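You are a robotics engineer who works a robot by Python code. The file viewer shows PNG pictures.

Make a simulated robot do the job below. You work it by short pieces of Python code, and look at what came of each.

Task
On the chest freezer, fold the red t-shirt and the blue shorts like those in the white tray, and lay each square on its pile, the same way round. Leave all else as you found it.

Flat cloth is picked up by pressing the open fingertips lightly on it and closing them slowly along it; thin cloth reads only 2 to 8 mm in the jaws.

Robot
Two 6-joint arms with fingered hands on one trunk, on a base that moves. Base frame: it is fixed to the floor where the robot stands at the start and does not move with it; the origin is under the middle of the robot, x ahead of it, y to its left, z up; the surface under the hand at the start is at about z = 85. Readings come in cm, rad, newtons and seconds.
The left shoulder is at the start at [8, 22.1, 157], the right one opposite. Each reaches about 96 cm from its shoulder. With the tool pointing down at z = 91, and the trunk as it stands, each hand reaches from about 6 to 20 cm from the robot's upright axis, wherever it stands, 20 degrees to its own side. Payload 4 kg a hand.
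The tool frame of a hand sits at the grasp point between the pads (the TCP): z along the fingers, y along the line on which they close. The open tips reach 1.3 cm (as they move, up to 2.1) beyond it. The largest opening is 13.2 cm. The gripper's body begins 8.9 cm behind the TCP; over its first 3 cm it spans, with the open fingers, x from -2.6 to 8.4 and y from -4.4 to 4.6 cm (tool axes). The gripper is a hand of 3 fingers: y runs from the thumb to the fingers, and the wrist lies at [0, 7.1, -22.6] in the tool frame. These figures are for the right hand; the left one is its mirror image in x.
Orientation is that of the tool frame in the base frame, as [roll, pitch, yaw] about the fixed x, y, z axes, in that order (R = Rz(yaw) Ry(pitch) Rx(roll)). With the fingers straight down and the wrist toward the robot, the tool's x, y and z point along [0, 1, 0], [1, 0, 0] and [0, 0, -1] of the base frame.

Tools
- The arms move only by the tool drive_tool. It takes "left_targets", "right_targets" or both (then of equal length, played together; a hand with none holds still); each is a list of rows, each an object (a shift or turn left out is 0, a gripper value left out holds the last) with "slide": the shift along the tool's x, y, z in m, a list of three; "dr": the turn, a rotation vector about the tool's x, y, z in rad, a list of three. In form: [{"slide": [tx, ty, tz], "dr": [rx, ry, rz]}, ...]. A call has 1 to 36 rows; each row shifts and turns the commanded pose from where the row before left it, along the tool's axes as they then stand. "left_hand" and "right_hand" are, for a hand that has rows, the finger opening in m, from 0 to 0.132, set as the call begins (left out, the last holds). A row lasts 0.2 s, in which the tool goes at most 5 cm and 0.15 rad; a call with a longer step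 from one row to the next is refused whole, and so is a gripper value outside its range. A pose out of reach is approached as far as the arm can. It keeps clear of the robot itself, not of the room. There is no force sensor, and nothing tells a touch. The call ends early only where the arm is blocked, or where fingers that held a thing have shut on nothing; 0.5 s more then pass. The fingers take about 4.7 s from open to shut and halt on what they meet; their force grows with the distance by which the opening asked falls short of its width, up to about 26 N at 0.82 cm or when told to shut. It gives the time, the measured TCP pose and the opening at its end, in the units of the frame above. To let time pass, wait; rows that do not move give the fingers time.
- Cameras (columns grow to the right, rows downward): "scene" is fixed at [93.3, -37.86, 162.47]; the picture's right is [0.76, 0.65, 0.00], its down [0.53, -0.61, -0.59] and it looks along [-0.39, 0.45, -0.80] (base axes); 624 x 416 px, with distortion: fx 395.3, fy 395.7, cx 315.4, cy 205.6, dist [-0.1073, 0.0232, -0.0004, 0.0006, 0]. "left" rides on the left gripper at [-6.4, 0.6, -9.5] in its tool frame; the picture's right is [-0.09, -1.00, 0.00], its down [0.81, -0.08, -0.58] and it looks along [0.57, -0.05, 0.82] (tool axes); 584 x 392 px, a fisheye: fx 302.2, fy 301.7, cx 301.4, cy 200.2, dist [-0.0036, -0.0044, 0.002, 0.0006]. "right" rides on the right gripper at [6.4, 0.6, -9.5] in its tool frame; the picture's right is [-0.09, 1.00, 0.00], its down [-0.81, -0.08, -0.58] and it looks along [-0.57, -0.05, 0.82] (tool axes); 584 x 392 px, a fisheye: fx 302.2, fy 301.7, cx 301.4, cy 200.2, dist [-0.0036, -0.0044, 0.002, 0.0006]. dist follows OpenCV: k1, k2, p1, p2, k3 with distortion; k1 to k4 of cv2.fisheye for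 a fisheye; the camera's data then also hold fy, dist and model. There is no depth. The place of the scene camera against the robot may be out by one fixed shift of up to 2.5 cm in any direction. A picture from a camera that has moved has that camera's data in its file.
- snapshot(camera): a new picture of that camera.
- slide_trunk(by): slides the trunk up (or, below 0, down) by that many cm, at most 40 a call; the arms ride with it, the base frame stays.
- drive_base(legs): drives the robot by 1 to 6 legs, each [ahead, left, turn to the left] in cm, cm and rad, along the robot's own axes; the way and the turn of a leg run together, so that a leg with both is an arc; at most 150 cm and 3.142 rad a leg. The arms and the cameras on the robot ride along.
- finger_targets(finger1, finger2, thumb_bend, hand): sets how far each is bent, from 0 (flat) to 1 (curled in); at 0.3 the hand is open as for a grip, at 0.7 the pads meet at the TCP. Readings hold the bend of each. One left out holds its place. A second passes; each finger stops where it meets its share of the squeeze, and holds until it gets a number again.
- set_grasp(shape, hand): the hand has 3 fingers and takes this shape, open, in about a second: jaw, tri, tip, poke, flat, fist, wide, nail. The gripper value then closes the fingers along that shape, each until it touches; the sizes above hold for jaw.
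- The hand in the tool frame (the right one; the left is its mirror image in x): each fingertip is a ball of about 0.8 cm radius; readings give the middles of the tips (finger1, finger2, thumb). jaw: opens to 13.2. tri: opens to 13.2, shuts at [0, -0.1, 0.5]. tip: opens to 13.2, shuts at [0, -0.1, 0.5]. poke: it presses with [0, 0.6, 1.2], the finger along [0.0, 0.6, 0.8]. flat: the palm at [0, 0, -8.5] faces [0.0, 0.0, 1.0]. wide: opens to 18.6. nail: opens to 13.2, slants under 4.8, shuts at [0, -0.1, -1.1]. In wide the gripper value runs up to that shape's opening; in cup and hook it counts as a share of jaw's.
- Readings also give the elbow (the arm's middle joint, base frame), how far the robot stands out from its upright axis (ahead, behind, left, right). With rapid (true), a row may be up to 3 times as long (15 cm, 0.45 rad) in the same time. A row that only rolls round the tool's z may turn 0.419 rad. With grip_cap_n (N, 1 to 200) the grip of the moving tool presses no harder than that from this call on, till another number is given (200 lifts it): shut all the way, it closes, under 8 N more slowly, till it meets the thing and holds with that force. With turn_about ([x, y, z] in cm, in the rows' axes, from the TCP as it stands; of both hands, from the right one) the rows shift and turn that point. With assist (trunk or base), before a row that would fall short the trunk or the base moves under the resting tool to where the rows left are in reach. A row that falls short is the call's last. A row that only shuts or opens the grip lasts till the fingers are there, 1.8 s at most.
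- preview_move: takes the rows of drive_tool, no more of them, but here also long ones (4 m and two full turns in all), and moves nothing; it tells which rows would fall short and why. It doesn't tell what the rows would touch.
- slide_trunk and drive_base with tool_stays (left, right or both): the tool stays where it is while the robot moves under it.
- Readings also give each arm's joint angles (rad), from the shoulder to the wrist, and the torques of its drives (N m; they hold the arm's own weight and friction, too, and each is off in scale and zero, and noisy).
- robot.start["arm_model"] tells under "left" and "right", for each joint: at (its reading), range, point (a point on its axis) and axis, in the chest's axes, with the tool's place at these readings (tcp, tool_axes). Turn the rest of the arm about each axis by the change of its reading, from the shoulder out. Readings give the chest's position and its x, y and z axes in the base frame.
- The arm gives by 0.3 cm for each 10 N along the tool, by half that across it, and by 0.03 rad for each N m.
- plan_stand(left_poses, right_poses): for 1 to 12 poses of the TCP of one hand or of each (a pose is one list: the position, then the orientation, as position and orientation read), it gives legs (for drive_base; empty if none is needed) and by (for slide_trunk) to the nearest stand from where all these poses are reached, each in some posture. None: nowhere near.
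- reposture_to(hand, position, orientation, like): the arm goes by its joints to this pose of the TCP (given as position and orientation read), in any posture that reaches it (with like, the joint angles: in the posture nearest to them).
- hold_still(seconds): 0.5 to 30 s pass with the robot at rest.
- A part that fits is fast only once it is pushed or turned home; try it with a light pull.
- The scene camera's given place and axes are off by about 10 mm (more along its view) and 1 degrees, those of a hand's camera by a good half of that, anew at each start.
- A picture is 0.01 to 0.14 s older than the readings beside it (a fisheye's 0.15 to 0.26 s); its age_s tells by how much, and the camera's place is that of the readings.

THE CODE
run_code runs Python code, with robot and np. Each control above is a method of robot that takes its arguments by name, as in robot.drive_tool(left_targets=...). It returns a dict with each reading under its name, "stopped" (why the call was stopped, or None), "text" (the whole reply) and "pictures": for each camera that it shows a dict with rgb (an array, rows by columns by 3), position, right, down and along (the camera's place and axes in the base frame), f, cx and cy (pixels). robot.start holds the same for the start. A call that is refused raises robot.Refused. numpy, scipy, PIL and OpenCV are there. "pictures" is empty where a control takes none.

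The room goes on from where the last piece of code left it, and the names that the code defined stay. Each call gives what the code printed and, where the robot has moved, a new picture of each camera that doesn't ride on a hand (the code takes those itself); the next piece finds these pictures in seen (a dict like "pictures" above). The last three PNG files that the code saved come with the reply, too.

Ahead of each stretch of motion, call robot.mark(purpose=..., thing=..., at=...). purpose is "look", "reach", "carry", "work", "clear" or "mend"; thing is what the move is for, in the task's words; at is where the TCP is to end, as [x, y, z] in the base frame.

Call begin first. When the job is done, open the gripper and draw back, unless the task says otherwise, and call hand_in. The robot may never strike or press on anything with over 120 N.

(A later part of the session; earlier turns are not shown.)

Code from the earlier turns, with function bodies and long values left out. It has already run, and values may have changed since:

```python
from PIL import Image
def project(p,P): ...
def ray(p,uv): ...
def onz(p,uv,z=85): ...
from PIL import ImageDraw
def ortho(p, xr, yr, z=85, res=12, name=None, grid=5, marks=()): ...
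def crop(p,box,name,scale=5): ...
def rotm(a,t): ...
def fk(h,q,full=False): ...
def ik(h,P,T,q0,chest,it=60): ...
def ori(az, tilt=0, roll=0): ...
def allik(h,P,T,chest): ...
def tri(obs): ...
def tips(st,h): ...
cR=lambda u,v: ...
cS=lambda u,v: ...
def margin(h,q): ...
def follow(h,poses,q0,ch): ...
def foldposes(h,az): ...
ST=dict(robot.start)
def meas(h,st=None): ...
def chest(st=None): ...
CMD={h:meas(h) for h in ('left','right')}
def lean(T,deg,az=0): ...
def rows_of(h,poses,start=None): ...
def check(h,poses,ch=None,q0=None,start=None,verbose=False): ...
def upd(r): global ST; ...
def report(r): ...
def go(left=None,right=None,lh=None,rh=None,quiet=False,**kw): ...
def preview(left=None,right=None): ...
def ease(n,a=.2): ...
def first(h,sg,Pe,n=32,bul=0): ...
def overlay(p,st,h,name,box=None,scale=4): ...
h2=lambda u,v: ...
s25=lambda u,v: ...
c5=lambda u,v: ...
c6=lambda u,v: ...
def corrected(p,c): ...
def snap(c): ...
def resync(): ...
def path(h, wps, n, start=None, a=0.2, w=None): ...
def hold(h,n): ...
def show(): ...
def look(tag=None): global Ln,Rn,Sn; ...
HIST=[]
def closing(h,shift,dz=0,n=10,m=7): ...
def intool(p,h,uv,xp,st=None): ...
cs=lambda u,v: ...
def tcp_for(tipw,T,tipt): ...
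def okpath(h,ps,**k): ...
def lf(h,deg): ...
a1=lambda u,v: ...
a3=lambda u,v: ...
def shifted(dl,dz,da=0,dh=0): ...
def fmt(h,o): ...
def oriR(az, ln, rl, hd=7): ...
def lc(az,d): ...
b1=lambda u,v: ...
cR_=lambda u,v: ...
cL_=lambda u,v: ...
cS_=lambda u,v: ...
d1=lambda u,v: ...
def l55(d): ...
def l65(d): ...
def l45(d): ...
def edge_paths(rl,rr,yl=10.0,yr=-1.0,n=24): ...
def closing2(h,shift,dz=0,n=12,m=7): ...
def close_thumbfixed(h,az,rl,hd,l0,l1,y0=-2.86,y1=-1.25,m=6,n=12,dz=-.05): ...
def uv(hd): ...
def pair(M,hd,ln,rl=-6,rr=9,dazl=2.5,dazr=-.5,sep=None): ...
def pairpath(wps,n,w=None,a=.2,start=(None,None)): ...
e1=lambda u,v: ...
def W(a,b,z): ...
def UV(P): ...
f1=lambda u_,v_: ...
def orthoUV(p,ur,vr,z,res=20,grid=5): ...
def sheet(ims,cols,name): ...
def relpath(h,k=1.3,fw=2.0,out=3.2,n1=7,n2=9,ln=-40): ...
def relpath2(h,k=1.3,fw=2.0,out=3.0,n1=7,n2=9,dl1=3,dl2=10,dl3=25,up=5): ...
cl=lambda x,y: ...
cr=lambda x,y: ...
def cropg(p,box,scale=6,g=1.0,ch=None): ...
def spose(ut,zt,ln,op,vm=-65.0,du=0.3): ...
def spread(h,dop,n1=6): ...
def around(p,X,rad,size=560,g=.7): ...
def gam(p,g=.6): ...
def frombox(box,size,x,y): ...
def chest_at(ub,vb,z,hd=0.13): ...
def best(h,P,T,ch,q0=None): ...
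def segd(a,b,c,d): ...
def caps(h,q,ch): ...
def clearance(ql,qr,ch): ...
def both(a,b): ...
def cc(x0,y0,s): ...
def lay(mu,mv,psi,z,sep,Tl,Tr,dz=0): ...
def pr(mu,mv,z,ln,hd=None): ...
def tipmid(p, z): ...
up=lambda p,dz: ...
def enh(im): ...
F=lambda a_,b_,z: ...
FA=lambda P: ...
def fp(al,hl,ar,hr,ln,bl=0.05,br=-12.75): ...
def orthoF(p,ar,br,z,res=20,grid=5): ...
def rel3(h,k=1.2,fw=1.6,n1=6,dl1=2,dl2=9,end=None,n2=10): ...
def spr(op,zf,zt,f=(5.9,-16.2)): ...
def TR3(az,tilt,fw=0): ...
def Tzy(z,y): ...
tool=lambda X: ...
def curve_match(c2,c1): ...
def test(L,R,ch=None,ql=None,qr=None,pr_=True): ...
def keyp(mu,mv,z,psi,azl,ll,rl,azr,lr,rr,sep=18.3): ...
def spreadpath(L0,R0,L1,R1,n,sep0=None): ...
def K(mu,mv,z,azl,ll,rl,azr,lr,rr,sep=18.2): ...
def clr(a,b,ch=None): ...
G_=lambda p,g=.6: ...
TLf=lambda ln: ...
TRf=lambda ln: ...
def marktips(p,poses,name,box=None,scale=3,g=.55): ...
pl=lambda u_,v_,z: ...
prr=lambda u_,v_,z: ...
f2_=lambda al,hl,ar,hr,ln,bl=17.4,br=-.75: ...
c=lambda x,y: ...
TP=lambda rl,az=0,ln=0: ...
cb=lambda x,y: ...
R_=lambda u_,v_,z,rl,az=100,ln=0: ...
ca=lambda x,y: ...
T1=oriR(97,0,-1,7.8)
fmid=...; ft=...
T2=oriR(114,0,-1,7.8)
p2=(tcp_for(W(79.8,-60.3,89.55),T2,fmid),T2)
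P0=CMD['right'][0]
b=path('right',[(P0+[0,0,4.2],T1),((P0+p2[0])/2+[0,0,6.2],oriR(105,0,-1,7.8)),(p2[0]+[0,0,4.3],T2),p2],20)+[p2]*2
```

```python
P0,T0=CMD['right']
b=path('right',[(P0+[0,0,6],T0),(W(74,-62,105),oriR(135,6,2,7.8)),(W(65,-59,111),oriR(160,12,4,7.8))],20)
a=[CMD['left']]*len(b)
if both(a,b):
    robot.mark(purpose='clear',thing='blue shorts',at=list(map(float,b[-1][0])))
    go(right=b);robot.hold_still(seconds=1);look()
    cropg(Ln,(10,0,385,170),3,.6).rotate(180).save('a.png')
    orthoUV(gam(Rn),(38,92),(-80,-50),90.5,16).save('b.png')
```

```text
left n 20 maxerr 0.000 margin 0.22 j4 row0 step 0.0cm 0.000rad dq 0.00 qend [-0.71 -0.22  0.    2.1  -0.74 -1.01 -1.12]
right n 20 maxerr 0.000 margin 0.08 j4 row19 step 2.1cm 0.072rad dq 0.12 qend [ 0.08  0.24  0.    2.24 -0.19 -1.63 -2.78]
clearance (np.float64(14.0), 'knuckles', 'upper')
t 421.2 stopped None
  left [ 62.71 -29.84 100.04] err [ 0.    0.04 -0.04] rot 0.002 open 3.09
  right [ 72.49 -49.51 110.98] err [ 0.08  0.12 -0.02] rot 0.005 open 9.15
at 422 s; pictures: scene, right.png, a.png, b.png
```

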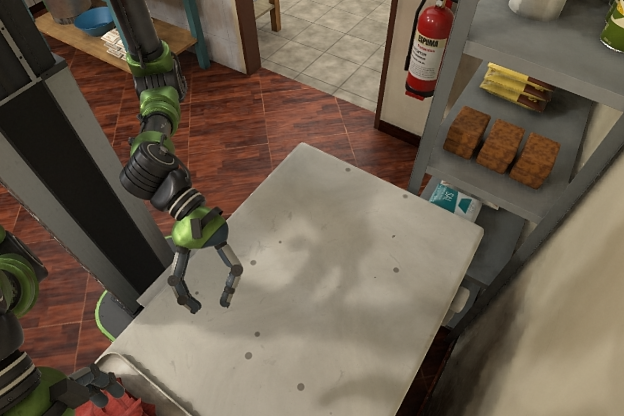

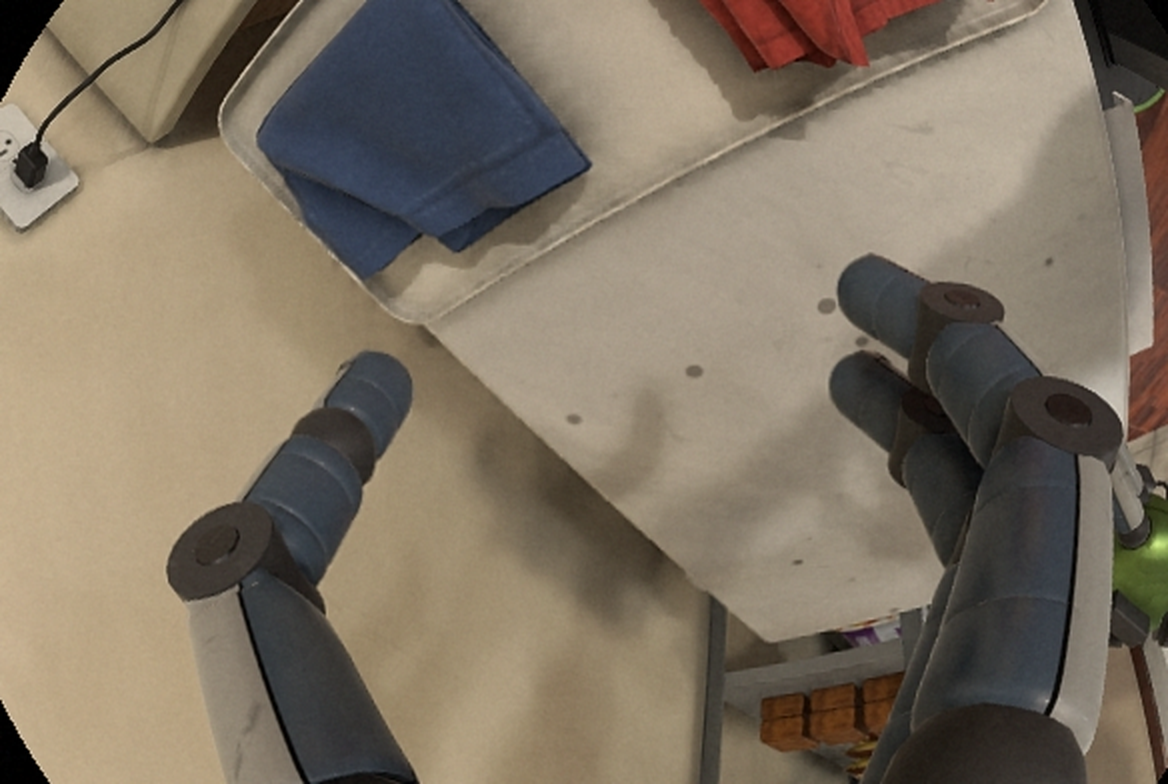

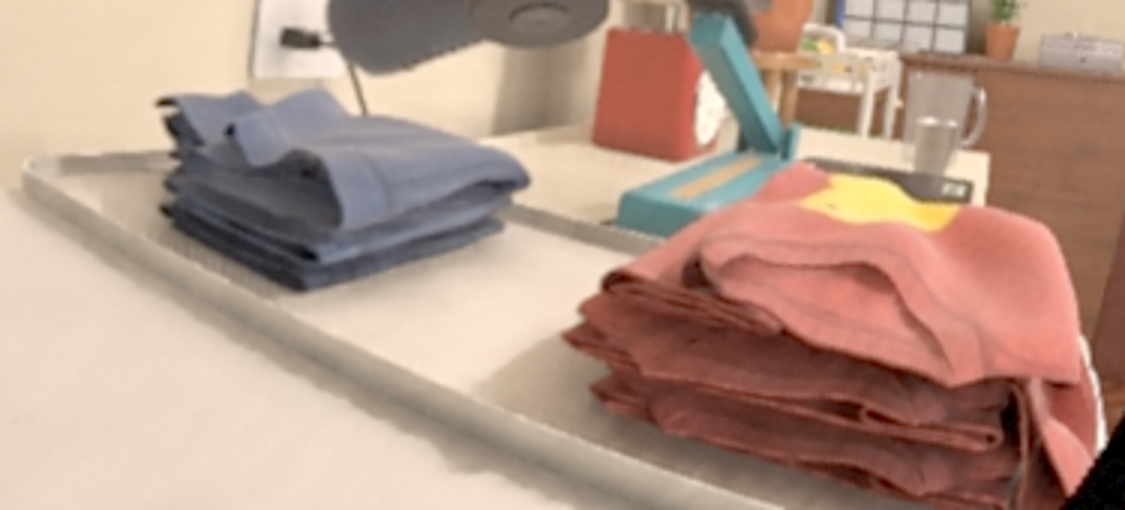

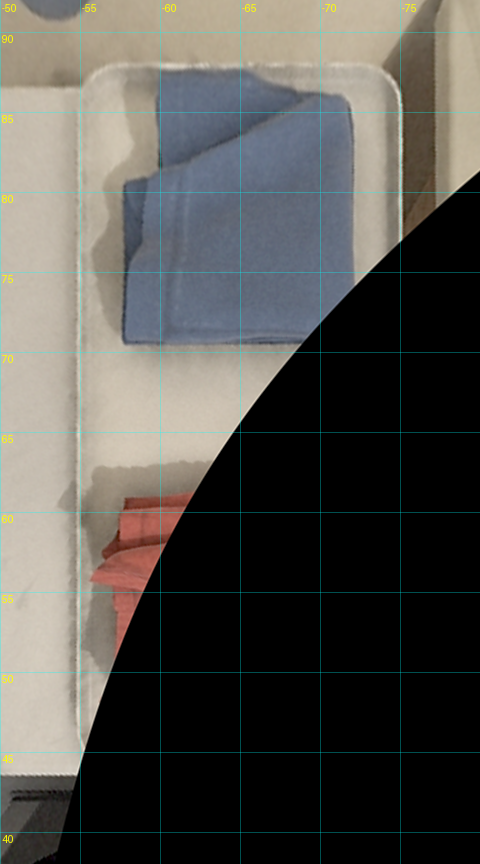

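```python
cropg(Ln,(0,0,215,130),5,.7).rotate(180).save('a.png')
# best earlier top views of the red pile after the shirt was laid
Cc=W(52,-65,92);out=[]
for i,(st,l,r_,s) in enumerate(HIST):
    for nm,p in (('L',l),('R',r_)):
        q=project(p,np.array([W(u_,v_,91) for u_ in (43,61) for v_ in (-55,-75)]))
        if (q[:,0]>0).all() and (q[:,0]<584).all() and (q[:,1]>0).all() and (q[:,1]<392).all():
            d=p['position']-Cc;out.append((i,nm,round(st['clock']),round(float(np.degrees(np.arcsin(d[2]/np.linalg.norm(d))))),round(float(np.linalg.norm(d)))))
print(out)
cropg(Sn,(20,340,200,416),6,.7).save('b.png')
```

```text
[(28, 'L', 137, 16, 62), (29, 'L', 142, 56, 27), (29, 'R', 142, 57, 27), (32, 'L', 156, 32, 17), (32, 'R', 156, 30, 18), (34, 'R', 160, 19, 18), (35, 'R', 160, 19, 18), (36, 'L', 169, 39, 22), (36, 'R', 169, 38, 22), (37, 'L', 172, 31, 15), (37, 'R', 172, 32, 16), (38, 'L', 177, 54, 22), (38, 'R', 177, 53, 23), (39, 'L', 181, 43, 26), (40, 'L', 183, 22, 48), (42, 'L', 192, 13, 41), (43, 'L', 194, 13, 41), (44, 'L', 196, 13, 41), (47, 'L', 215, 19, 54), (54, 'L', 242, 16, 53), (55, 'L', 245, 16, 53), (56, 'L', 247, 16, 53), (57, 'L', 247, 16, 53), (58, 'L', 249, 16, 53), (59, 'L', 250, 16, 53), (60, 'L', 254, 16, 53), (61, 'L', 256, 16, 53), (62, 'L', 260, 16, 53), (63, 'L', 266, 17, 68), (64, 'L', 270, 17, 68), (65, 'L', 274, 17, 68), (66, 'L', 279, 17, 68), (67, 'L', 283, 17, 68), (68, 'L', 285, 17, 68), (69, 'L', 287, 15, 76), (70, 'L', 294, 15, 76), (71, 'L', 302, 20, 64), (74, 'L', 308, 26, 48), (75, 'L', 311, 22, 45), (76, 'L', 316, 22, 45), (77, 'L', 322, 31, 58), (80, 'L', 340, 17, 52), (84, 'L', 357, 17, 53), (85, 'L', 361, 6, 55), (86, 'L', 367, 15, 52), (87, 'L', 373, 11, 45), (90, 'L', 386, 12, 35), (91, 'L', 392, 12, 35), (92, 'L', 400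, 12, 35), (93, 'L', 406, 12, 35), (94, 'L', 412, 12, 35), (95, 'L', 417, 12, 35), (96, 'L', 421, 12, 35)]
at 422 s; pictures: a.png, b.png
```

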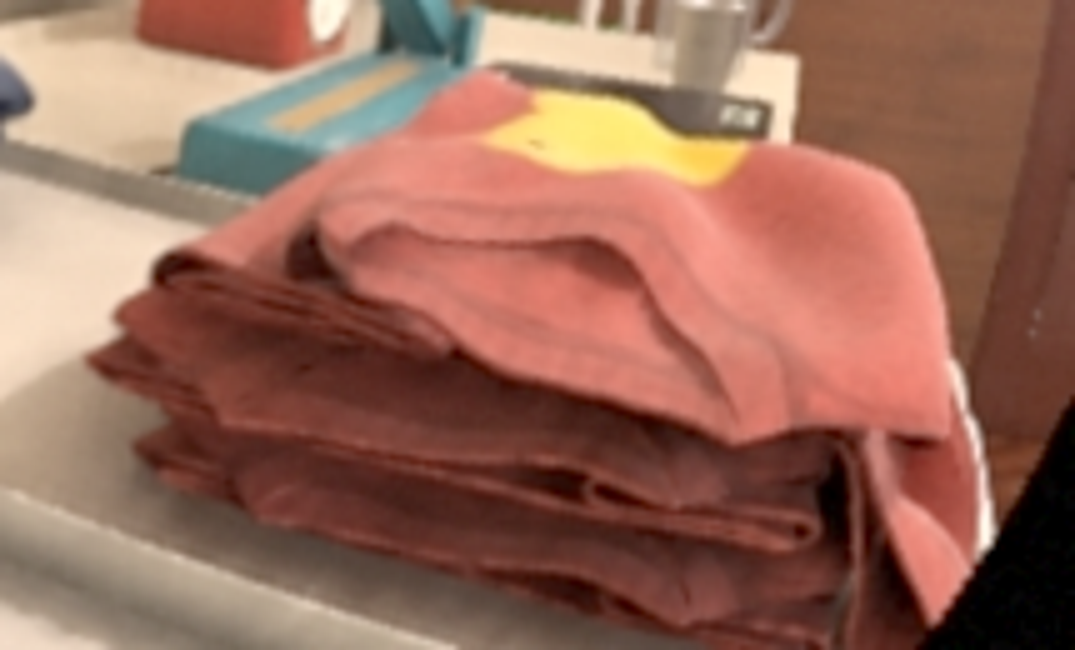

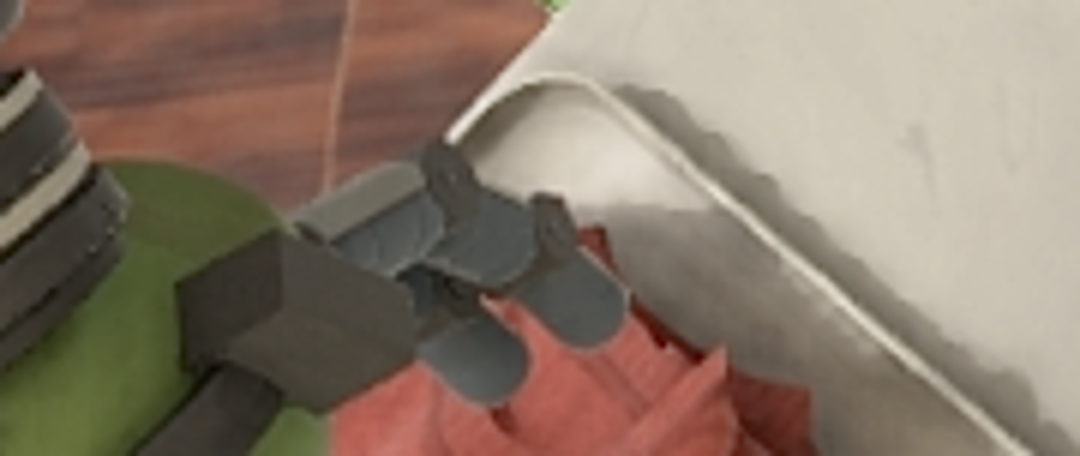

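```python
sheet([Image.fromarray(gam(HIST[38][1])['rgb']),Image.fromarray(gam(HIST[38][2])['rgb']),Image.fromarray(gam(HIST[39][1])['rgb']),Image.fromarray(gam(HIST[39][2])['rgb'])],2,'a.png')
sheet([orthoUV(gam(p),(38,66),(-80,-50),z,18) for p,z in ((HIST[38][1],91),(HIST[38][2],91),(HIST[29][1],89.5),(HIST[29][2],89.5))],2,'b.png')
for i in (29,36,37,38,39): print(i,np.round(UV(HIST[i][1]['position']),1),np.round(UV(HIST[i][2]['position']),1))
sheet([cropg(HIST[i][k],(0,0,584,392),1,.7) for i,k in ((76,1),(77,1),(42,1),(36,1))],2,'c.png')
```

```text
29 [ 45.2 -51.4 114.2] [ 45.8 -78.3 114.5]
36 [ 62.7 -51.7 105.8] [ 63.7 -78.1 105.8]
37 [ 52.1 -51.8 100. ] [ 53.  -78.4 100.5]
38 [ 53.7 -51.8 110.1] [ 54.2 -78.4 110.3]
39 [ 61.  -48.4 109.8] [ 52.6 -78.6 109.3]
at 422 s; pictures: a.png, b.png, c.png
```

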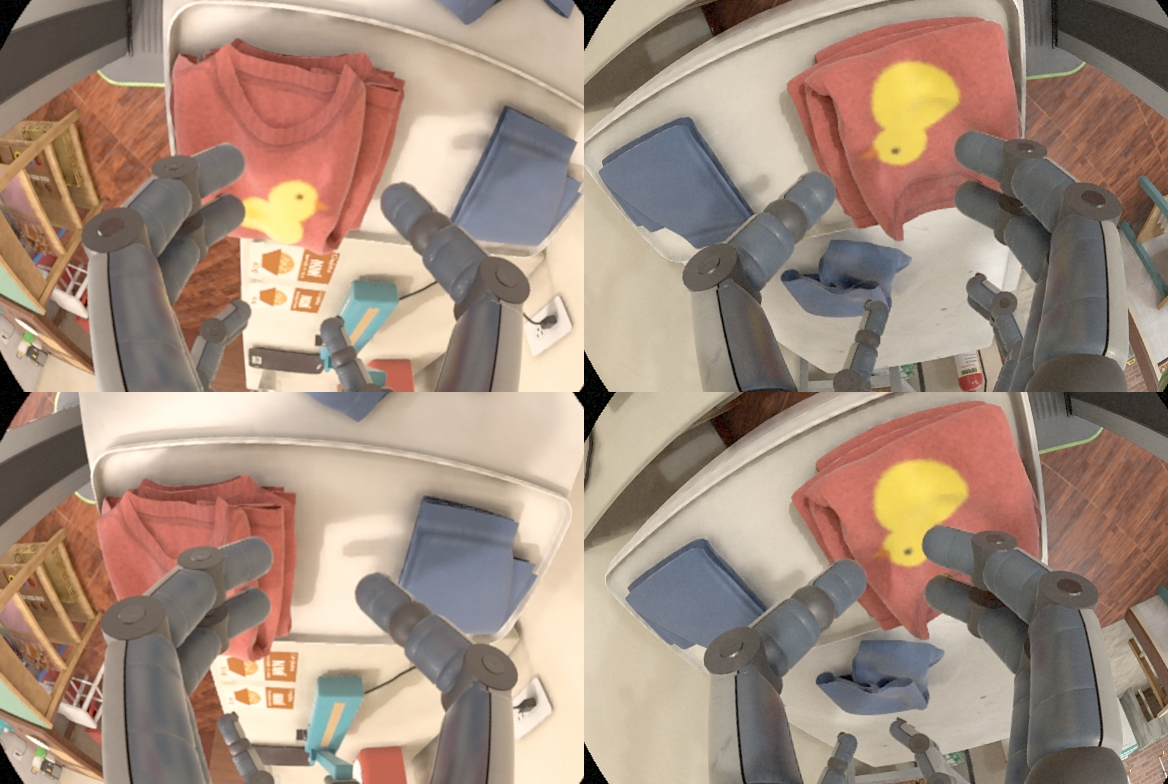

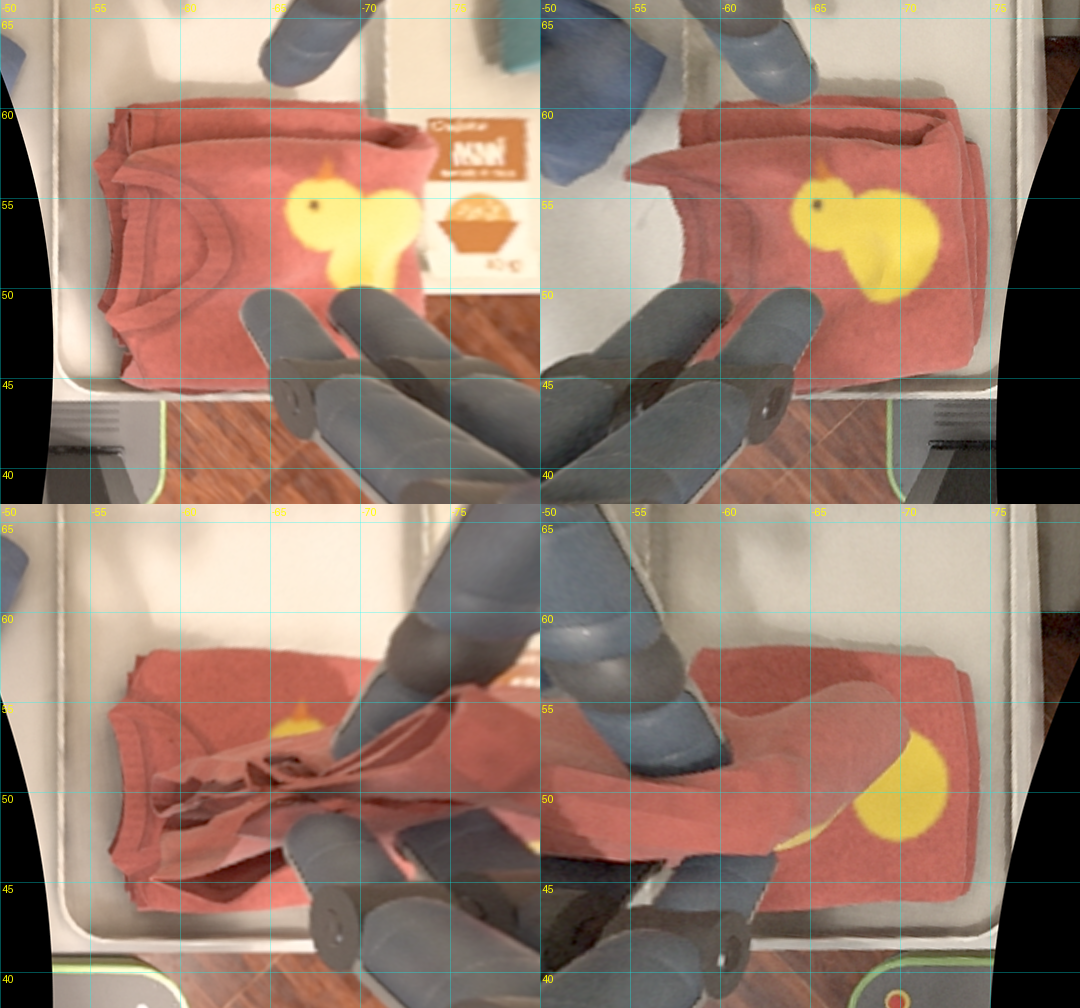

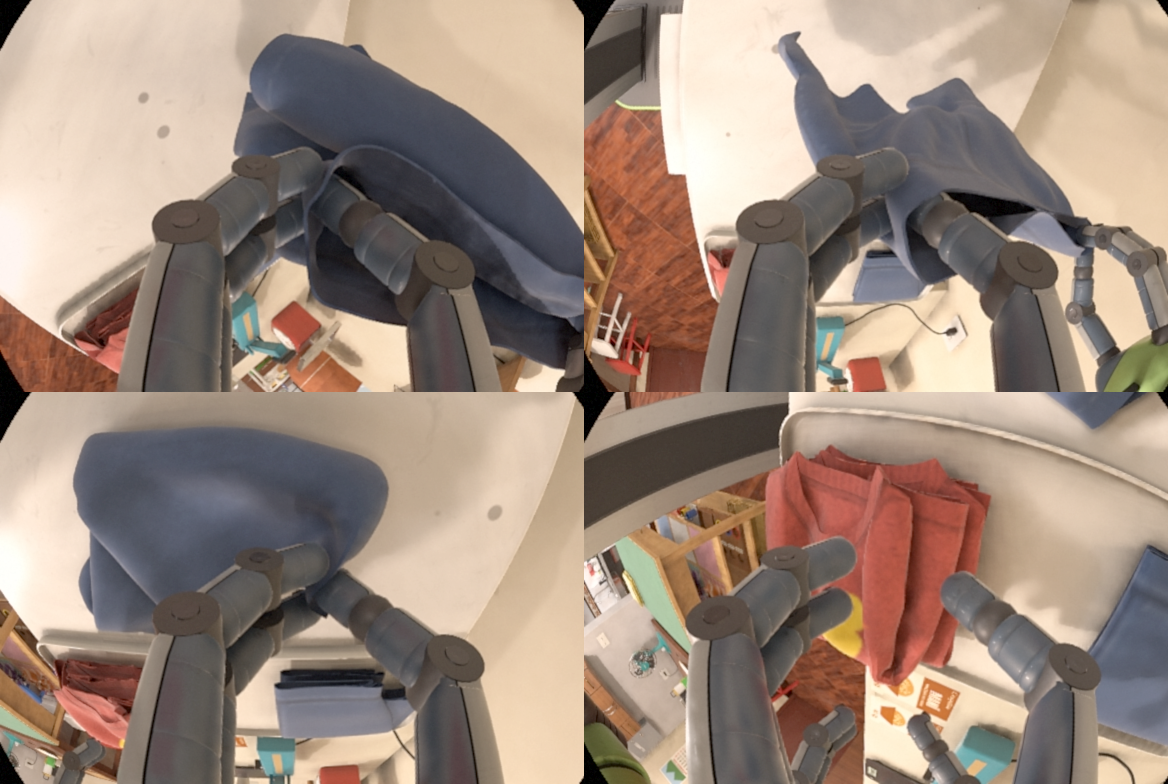

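```python
def ar(p,P,w,h,s):
    q=project(p,P);box=tuple(int(x) for x in (max(0,q[0]-w),max(0,q[1]-h),min(p['rgb'].shape[1],q[0]+w),min(p['rgb'].shape[0],q[1]+h)))
    print(box);return cropg(p,box,s,.7)
Pq=W(45,-59,89)
sheet([ar(HIST[i][k],Pq,45,40,6) for i,k in ((42,1),(80,1),(40,1),(39,1))],2,'a.png')
sheet([ar(HIST[i][k],Pq,45,40,6) for i,k in ((38,1),(80,3),(89,1),(84,1))],2,'b.png')
for i in (42,80,40,39,38,89,84): print(i,np.round(UV(HIST[i][1]['position']),1))
sheet([ar(HIST[i][k],Pq,70,60,4) for i,k in ((30,1),(31,1),(32,1),(33,1))],2,'c.png')
```

```text
(15, 254, 105, 334)
(203, 296, 293, 376)
(91, 248, 181, 328)
(64, 87, 154, 167)
(145, 36, 235, 116)
(47, 337, 137, 416)
(40, 300, 130, 380)
(119, 255, 209, 335)
42 [ 72.9 -30.7 101.1]
80 [ 43.9 -16.3 107.1]
40 [ 66.9 -22.7 109.9]
39 [ 61.  -48.4 109.8]
38 [ 53.7 -51.8 110.1]
89 [ 63.6 -22.9  95. ]
84 [ 68.2 -17.2 107.6]
(355, 44, 495, 164)
(415, 80, 555, 200)
(206, 45, 346, 165)
(166, 48, 306, 168)
at 422 s; pictures: a.png, b.png, c.png
```

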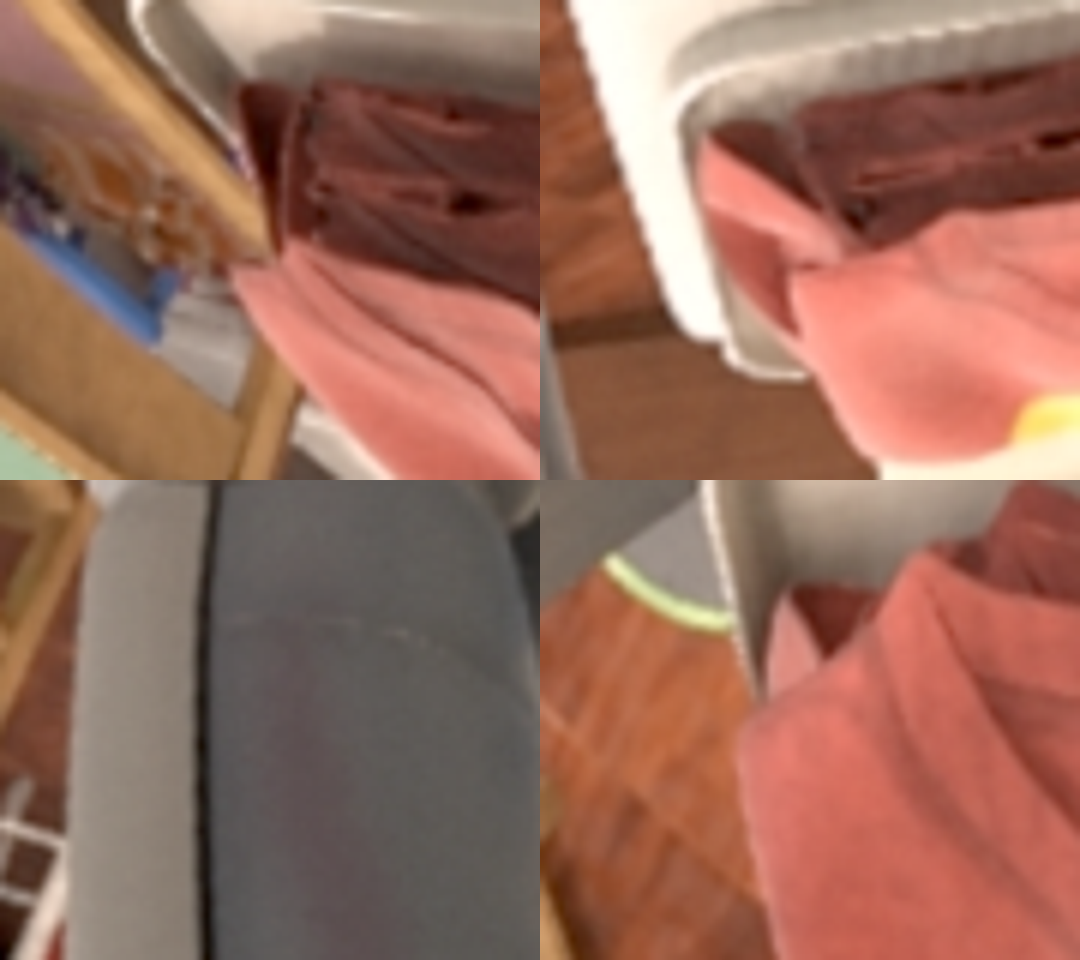

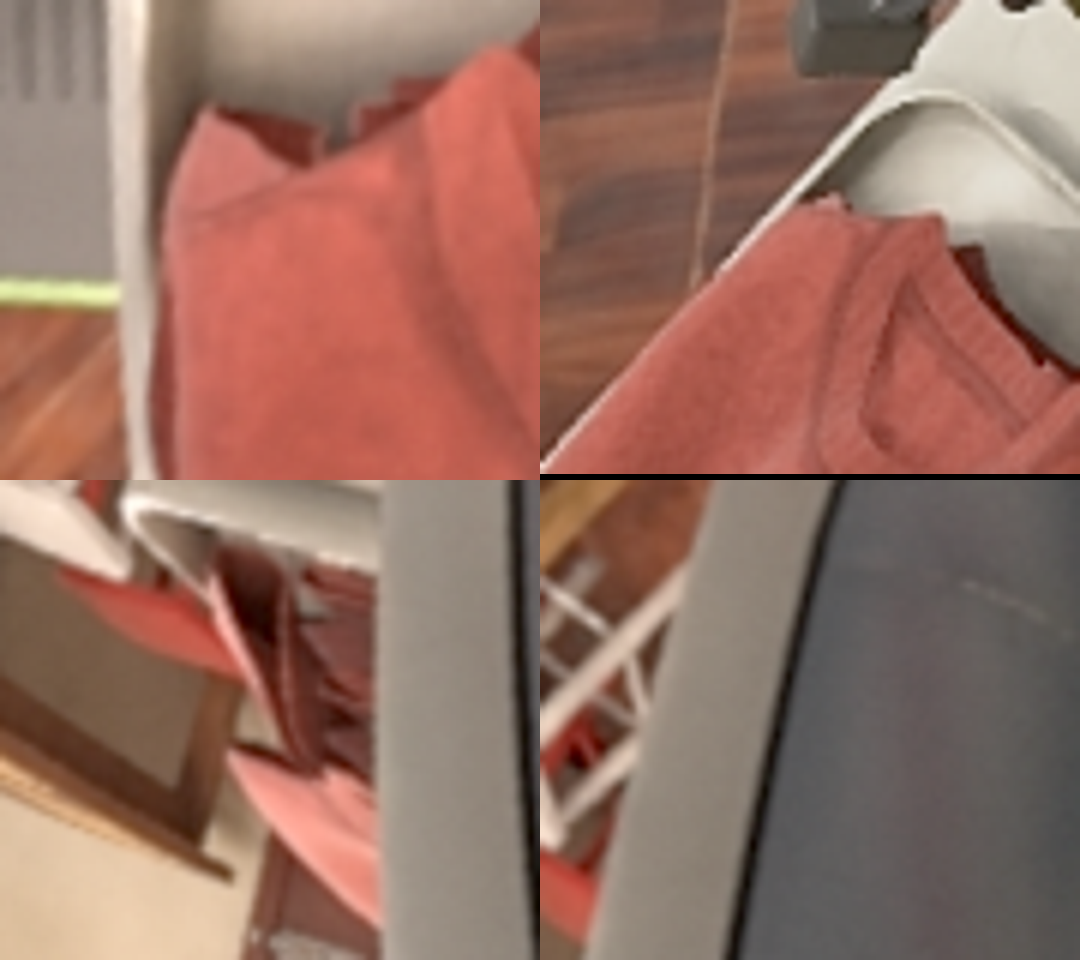

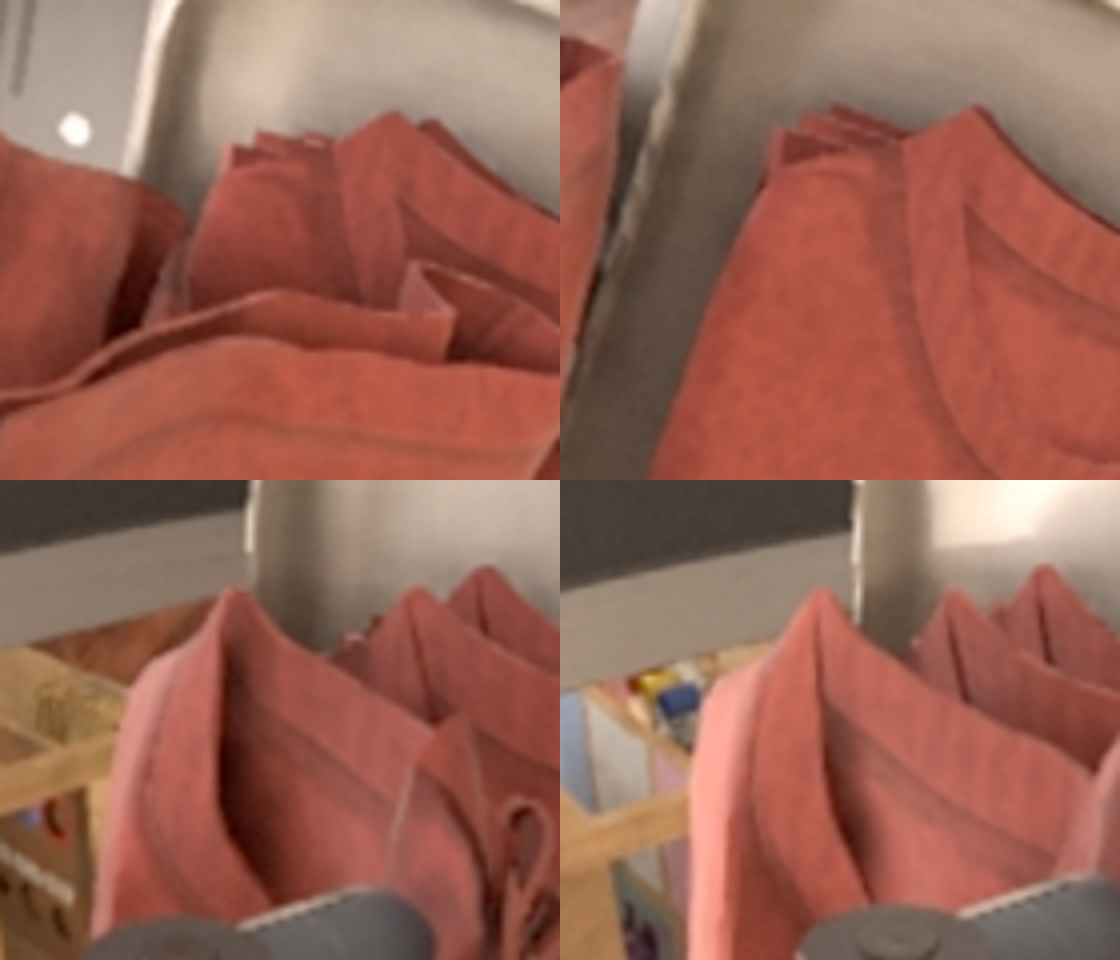

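```python
def lab(im,t):
    d=ImageDraw.Draw(im);d.text((4,4),t,fill='yellow');return im
def row(ii): return [lab(Image.fromarray(gam(HIST[i][k])['rgb']).resize((520,349)),'%d %s t%d'%(i,'xLRS'[k],HIST[i][0]['clock'])) for i in ii for k in (1,2,3)]
sheet(row((22,23,24,25)),3,'a.png');sheet(row((26,27,28,29)),3,'b.png');sheet(row((30,31,32,33)),3,'c.png')
```

```text
at 422 s; pictures: a.png, b.png, c.png
```

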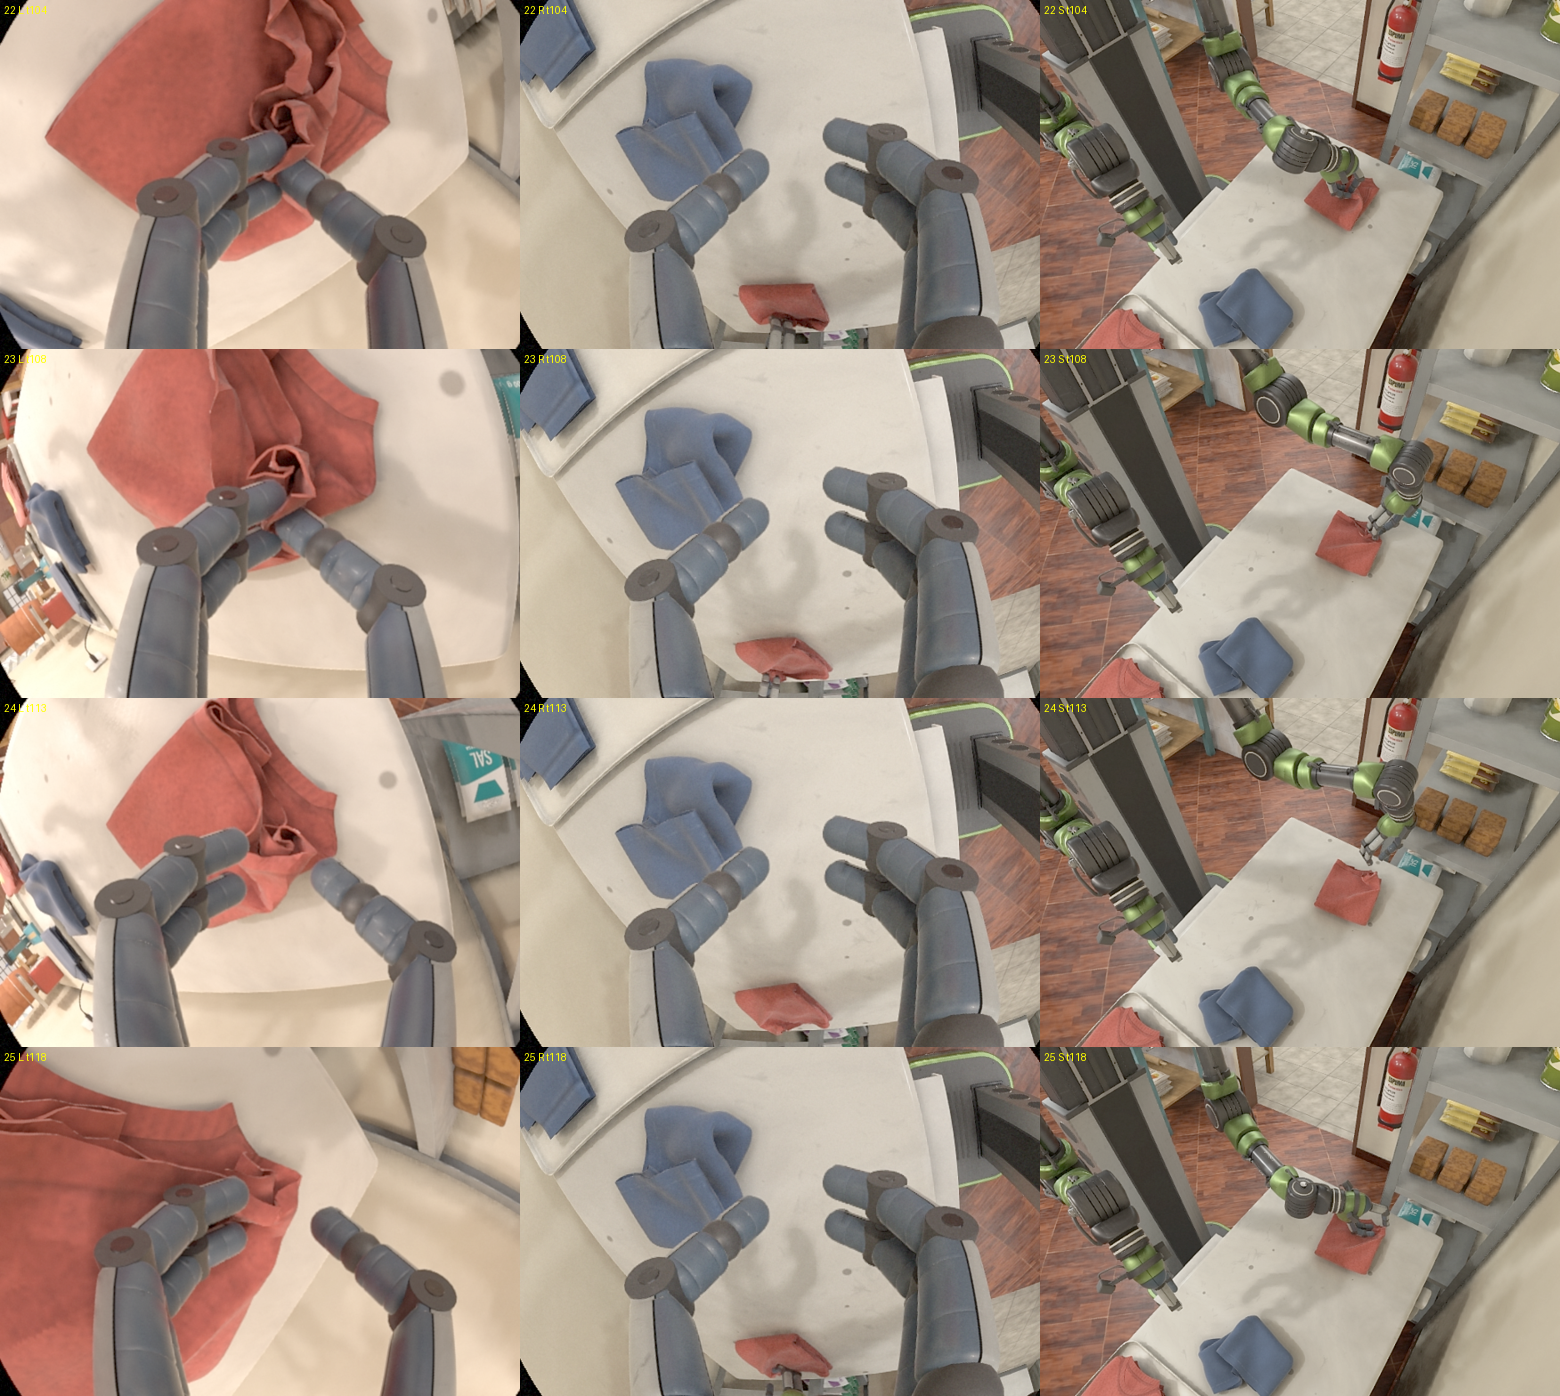

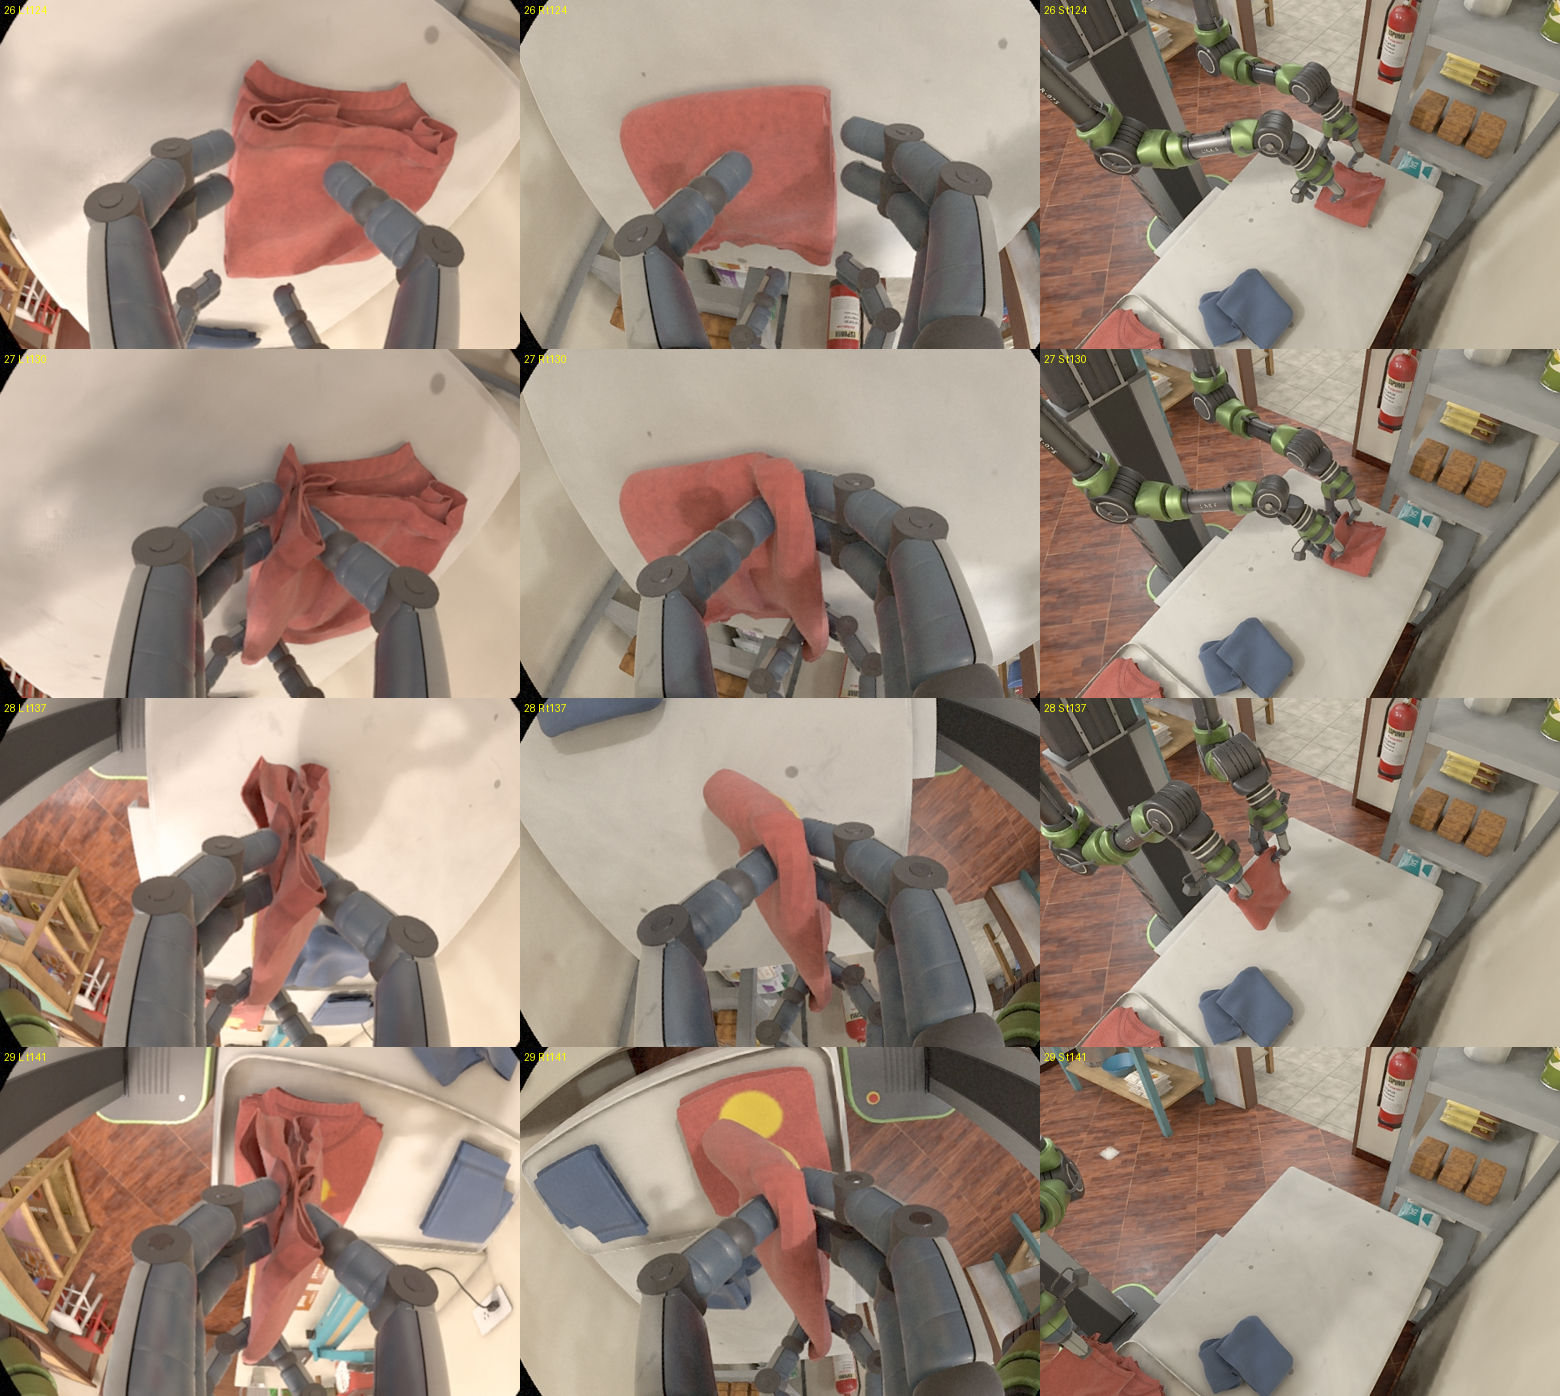

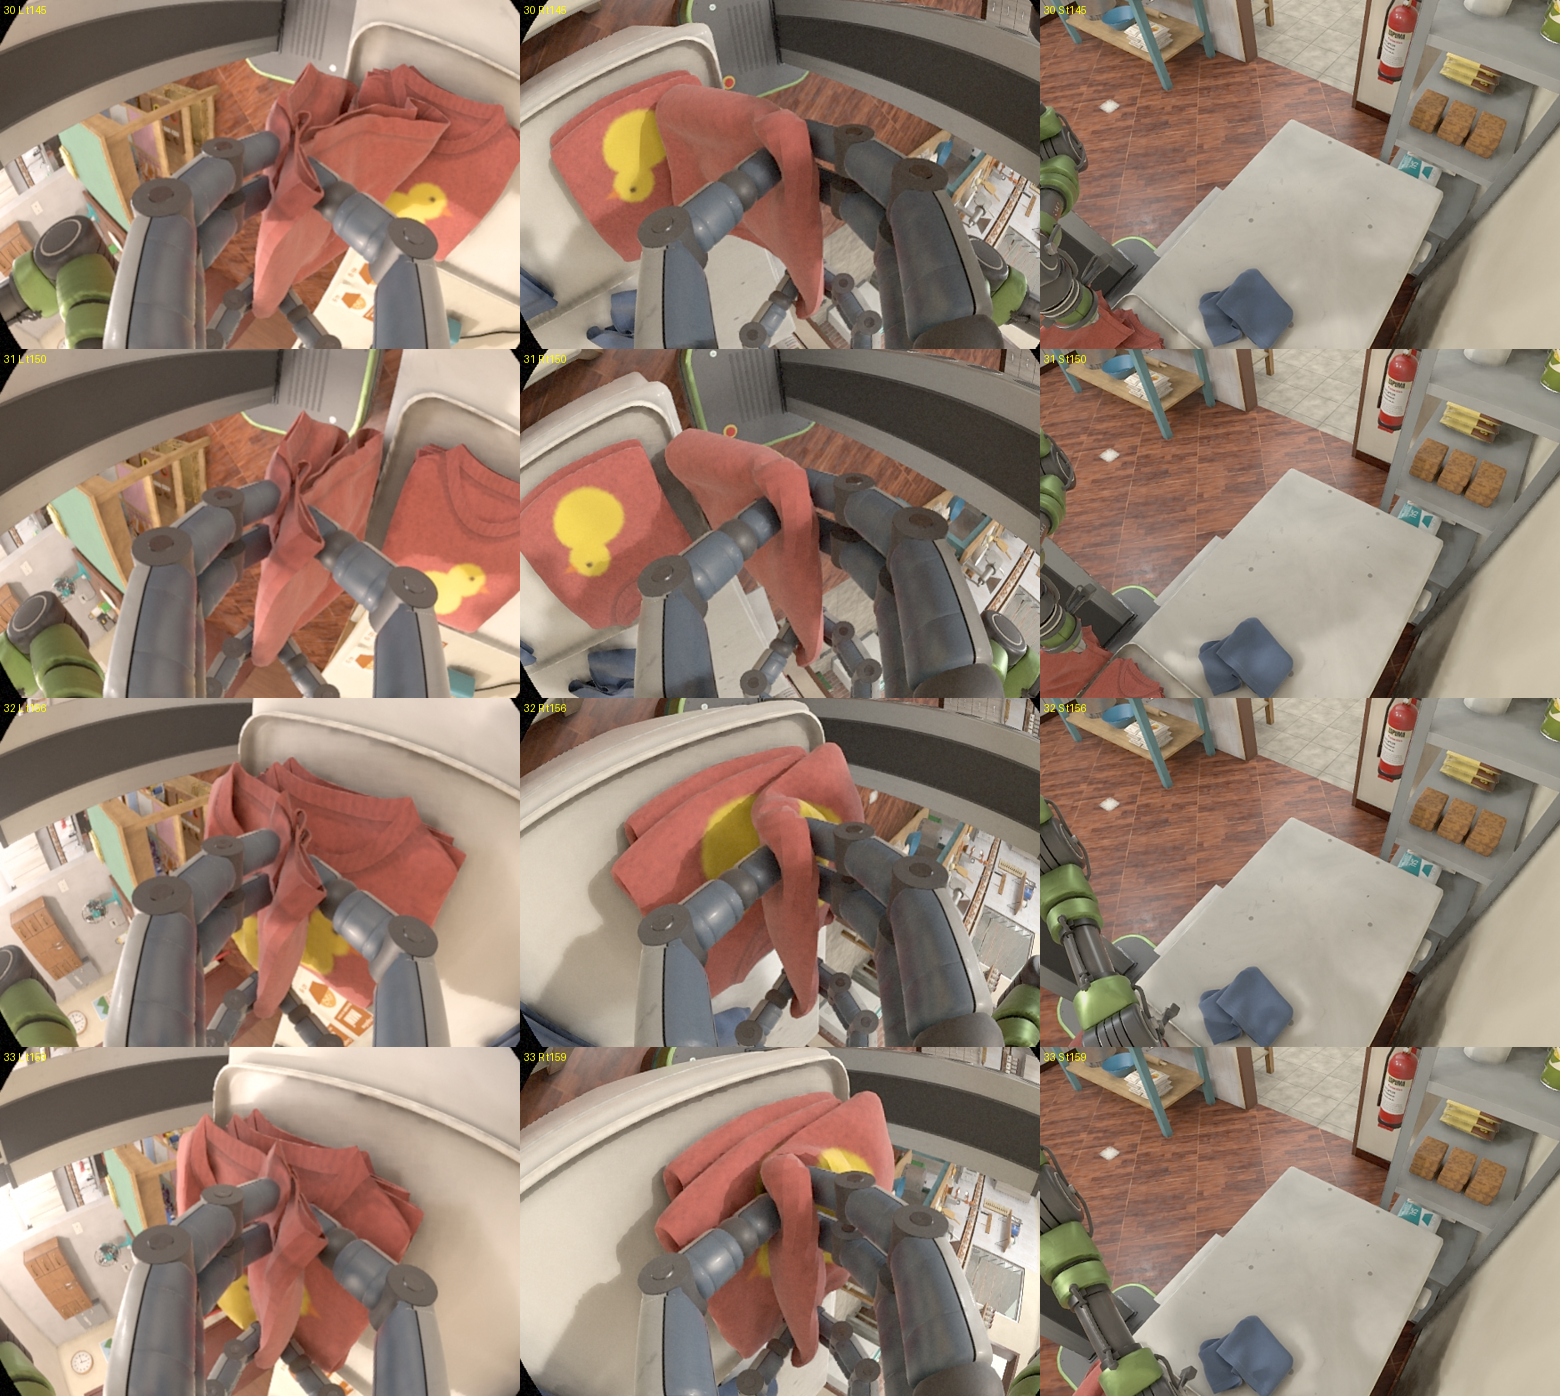

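```python
cropg(HIST[30][1],(270,50,540,280),4,.8).save('a.png');cropg(HIST[31][1],(270,50,480,280),4,.8).save('b.png')
sheet([lab(Image.fromarray(gam(HIST[i][3])['rgb']).crop((220,120,480,330)).resize((520,420)),'%d t%d'%(i,HIST[i][0]['clock'])) for i in (6,9,12,15,17,19)],3,'c.png')
```

```text
at 422 s; pictures: a.png, b.png, c.png
```

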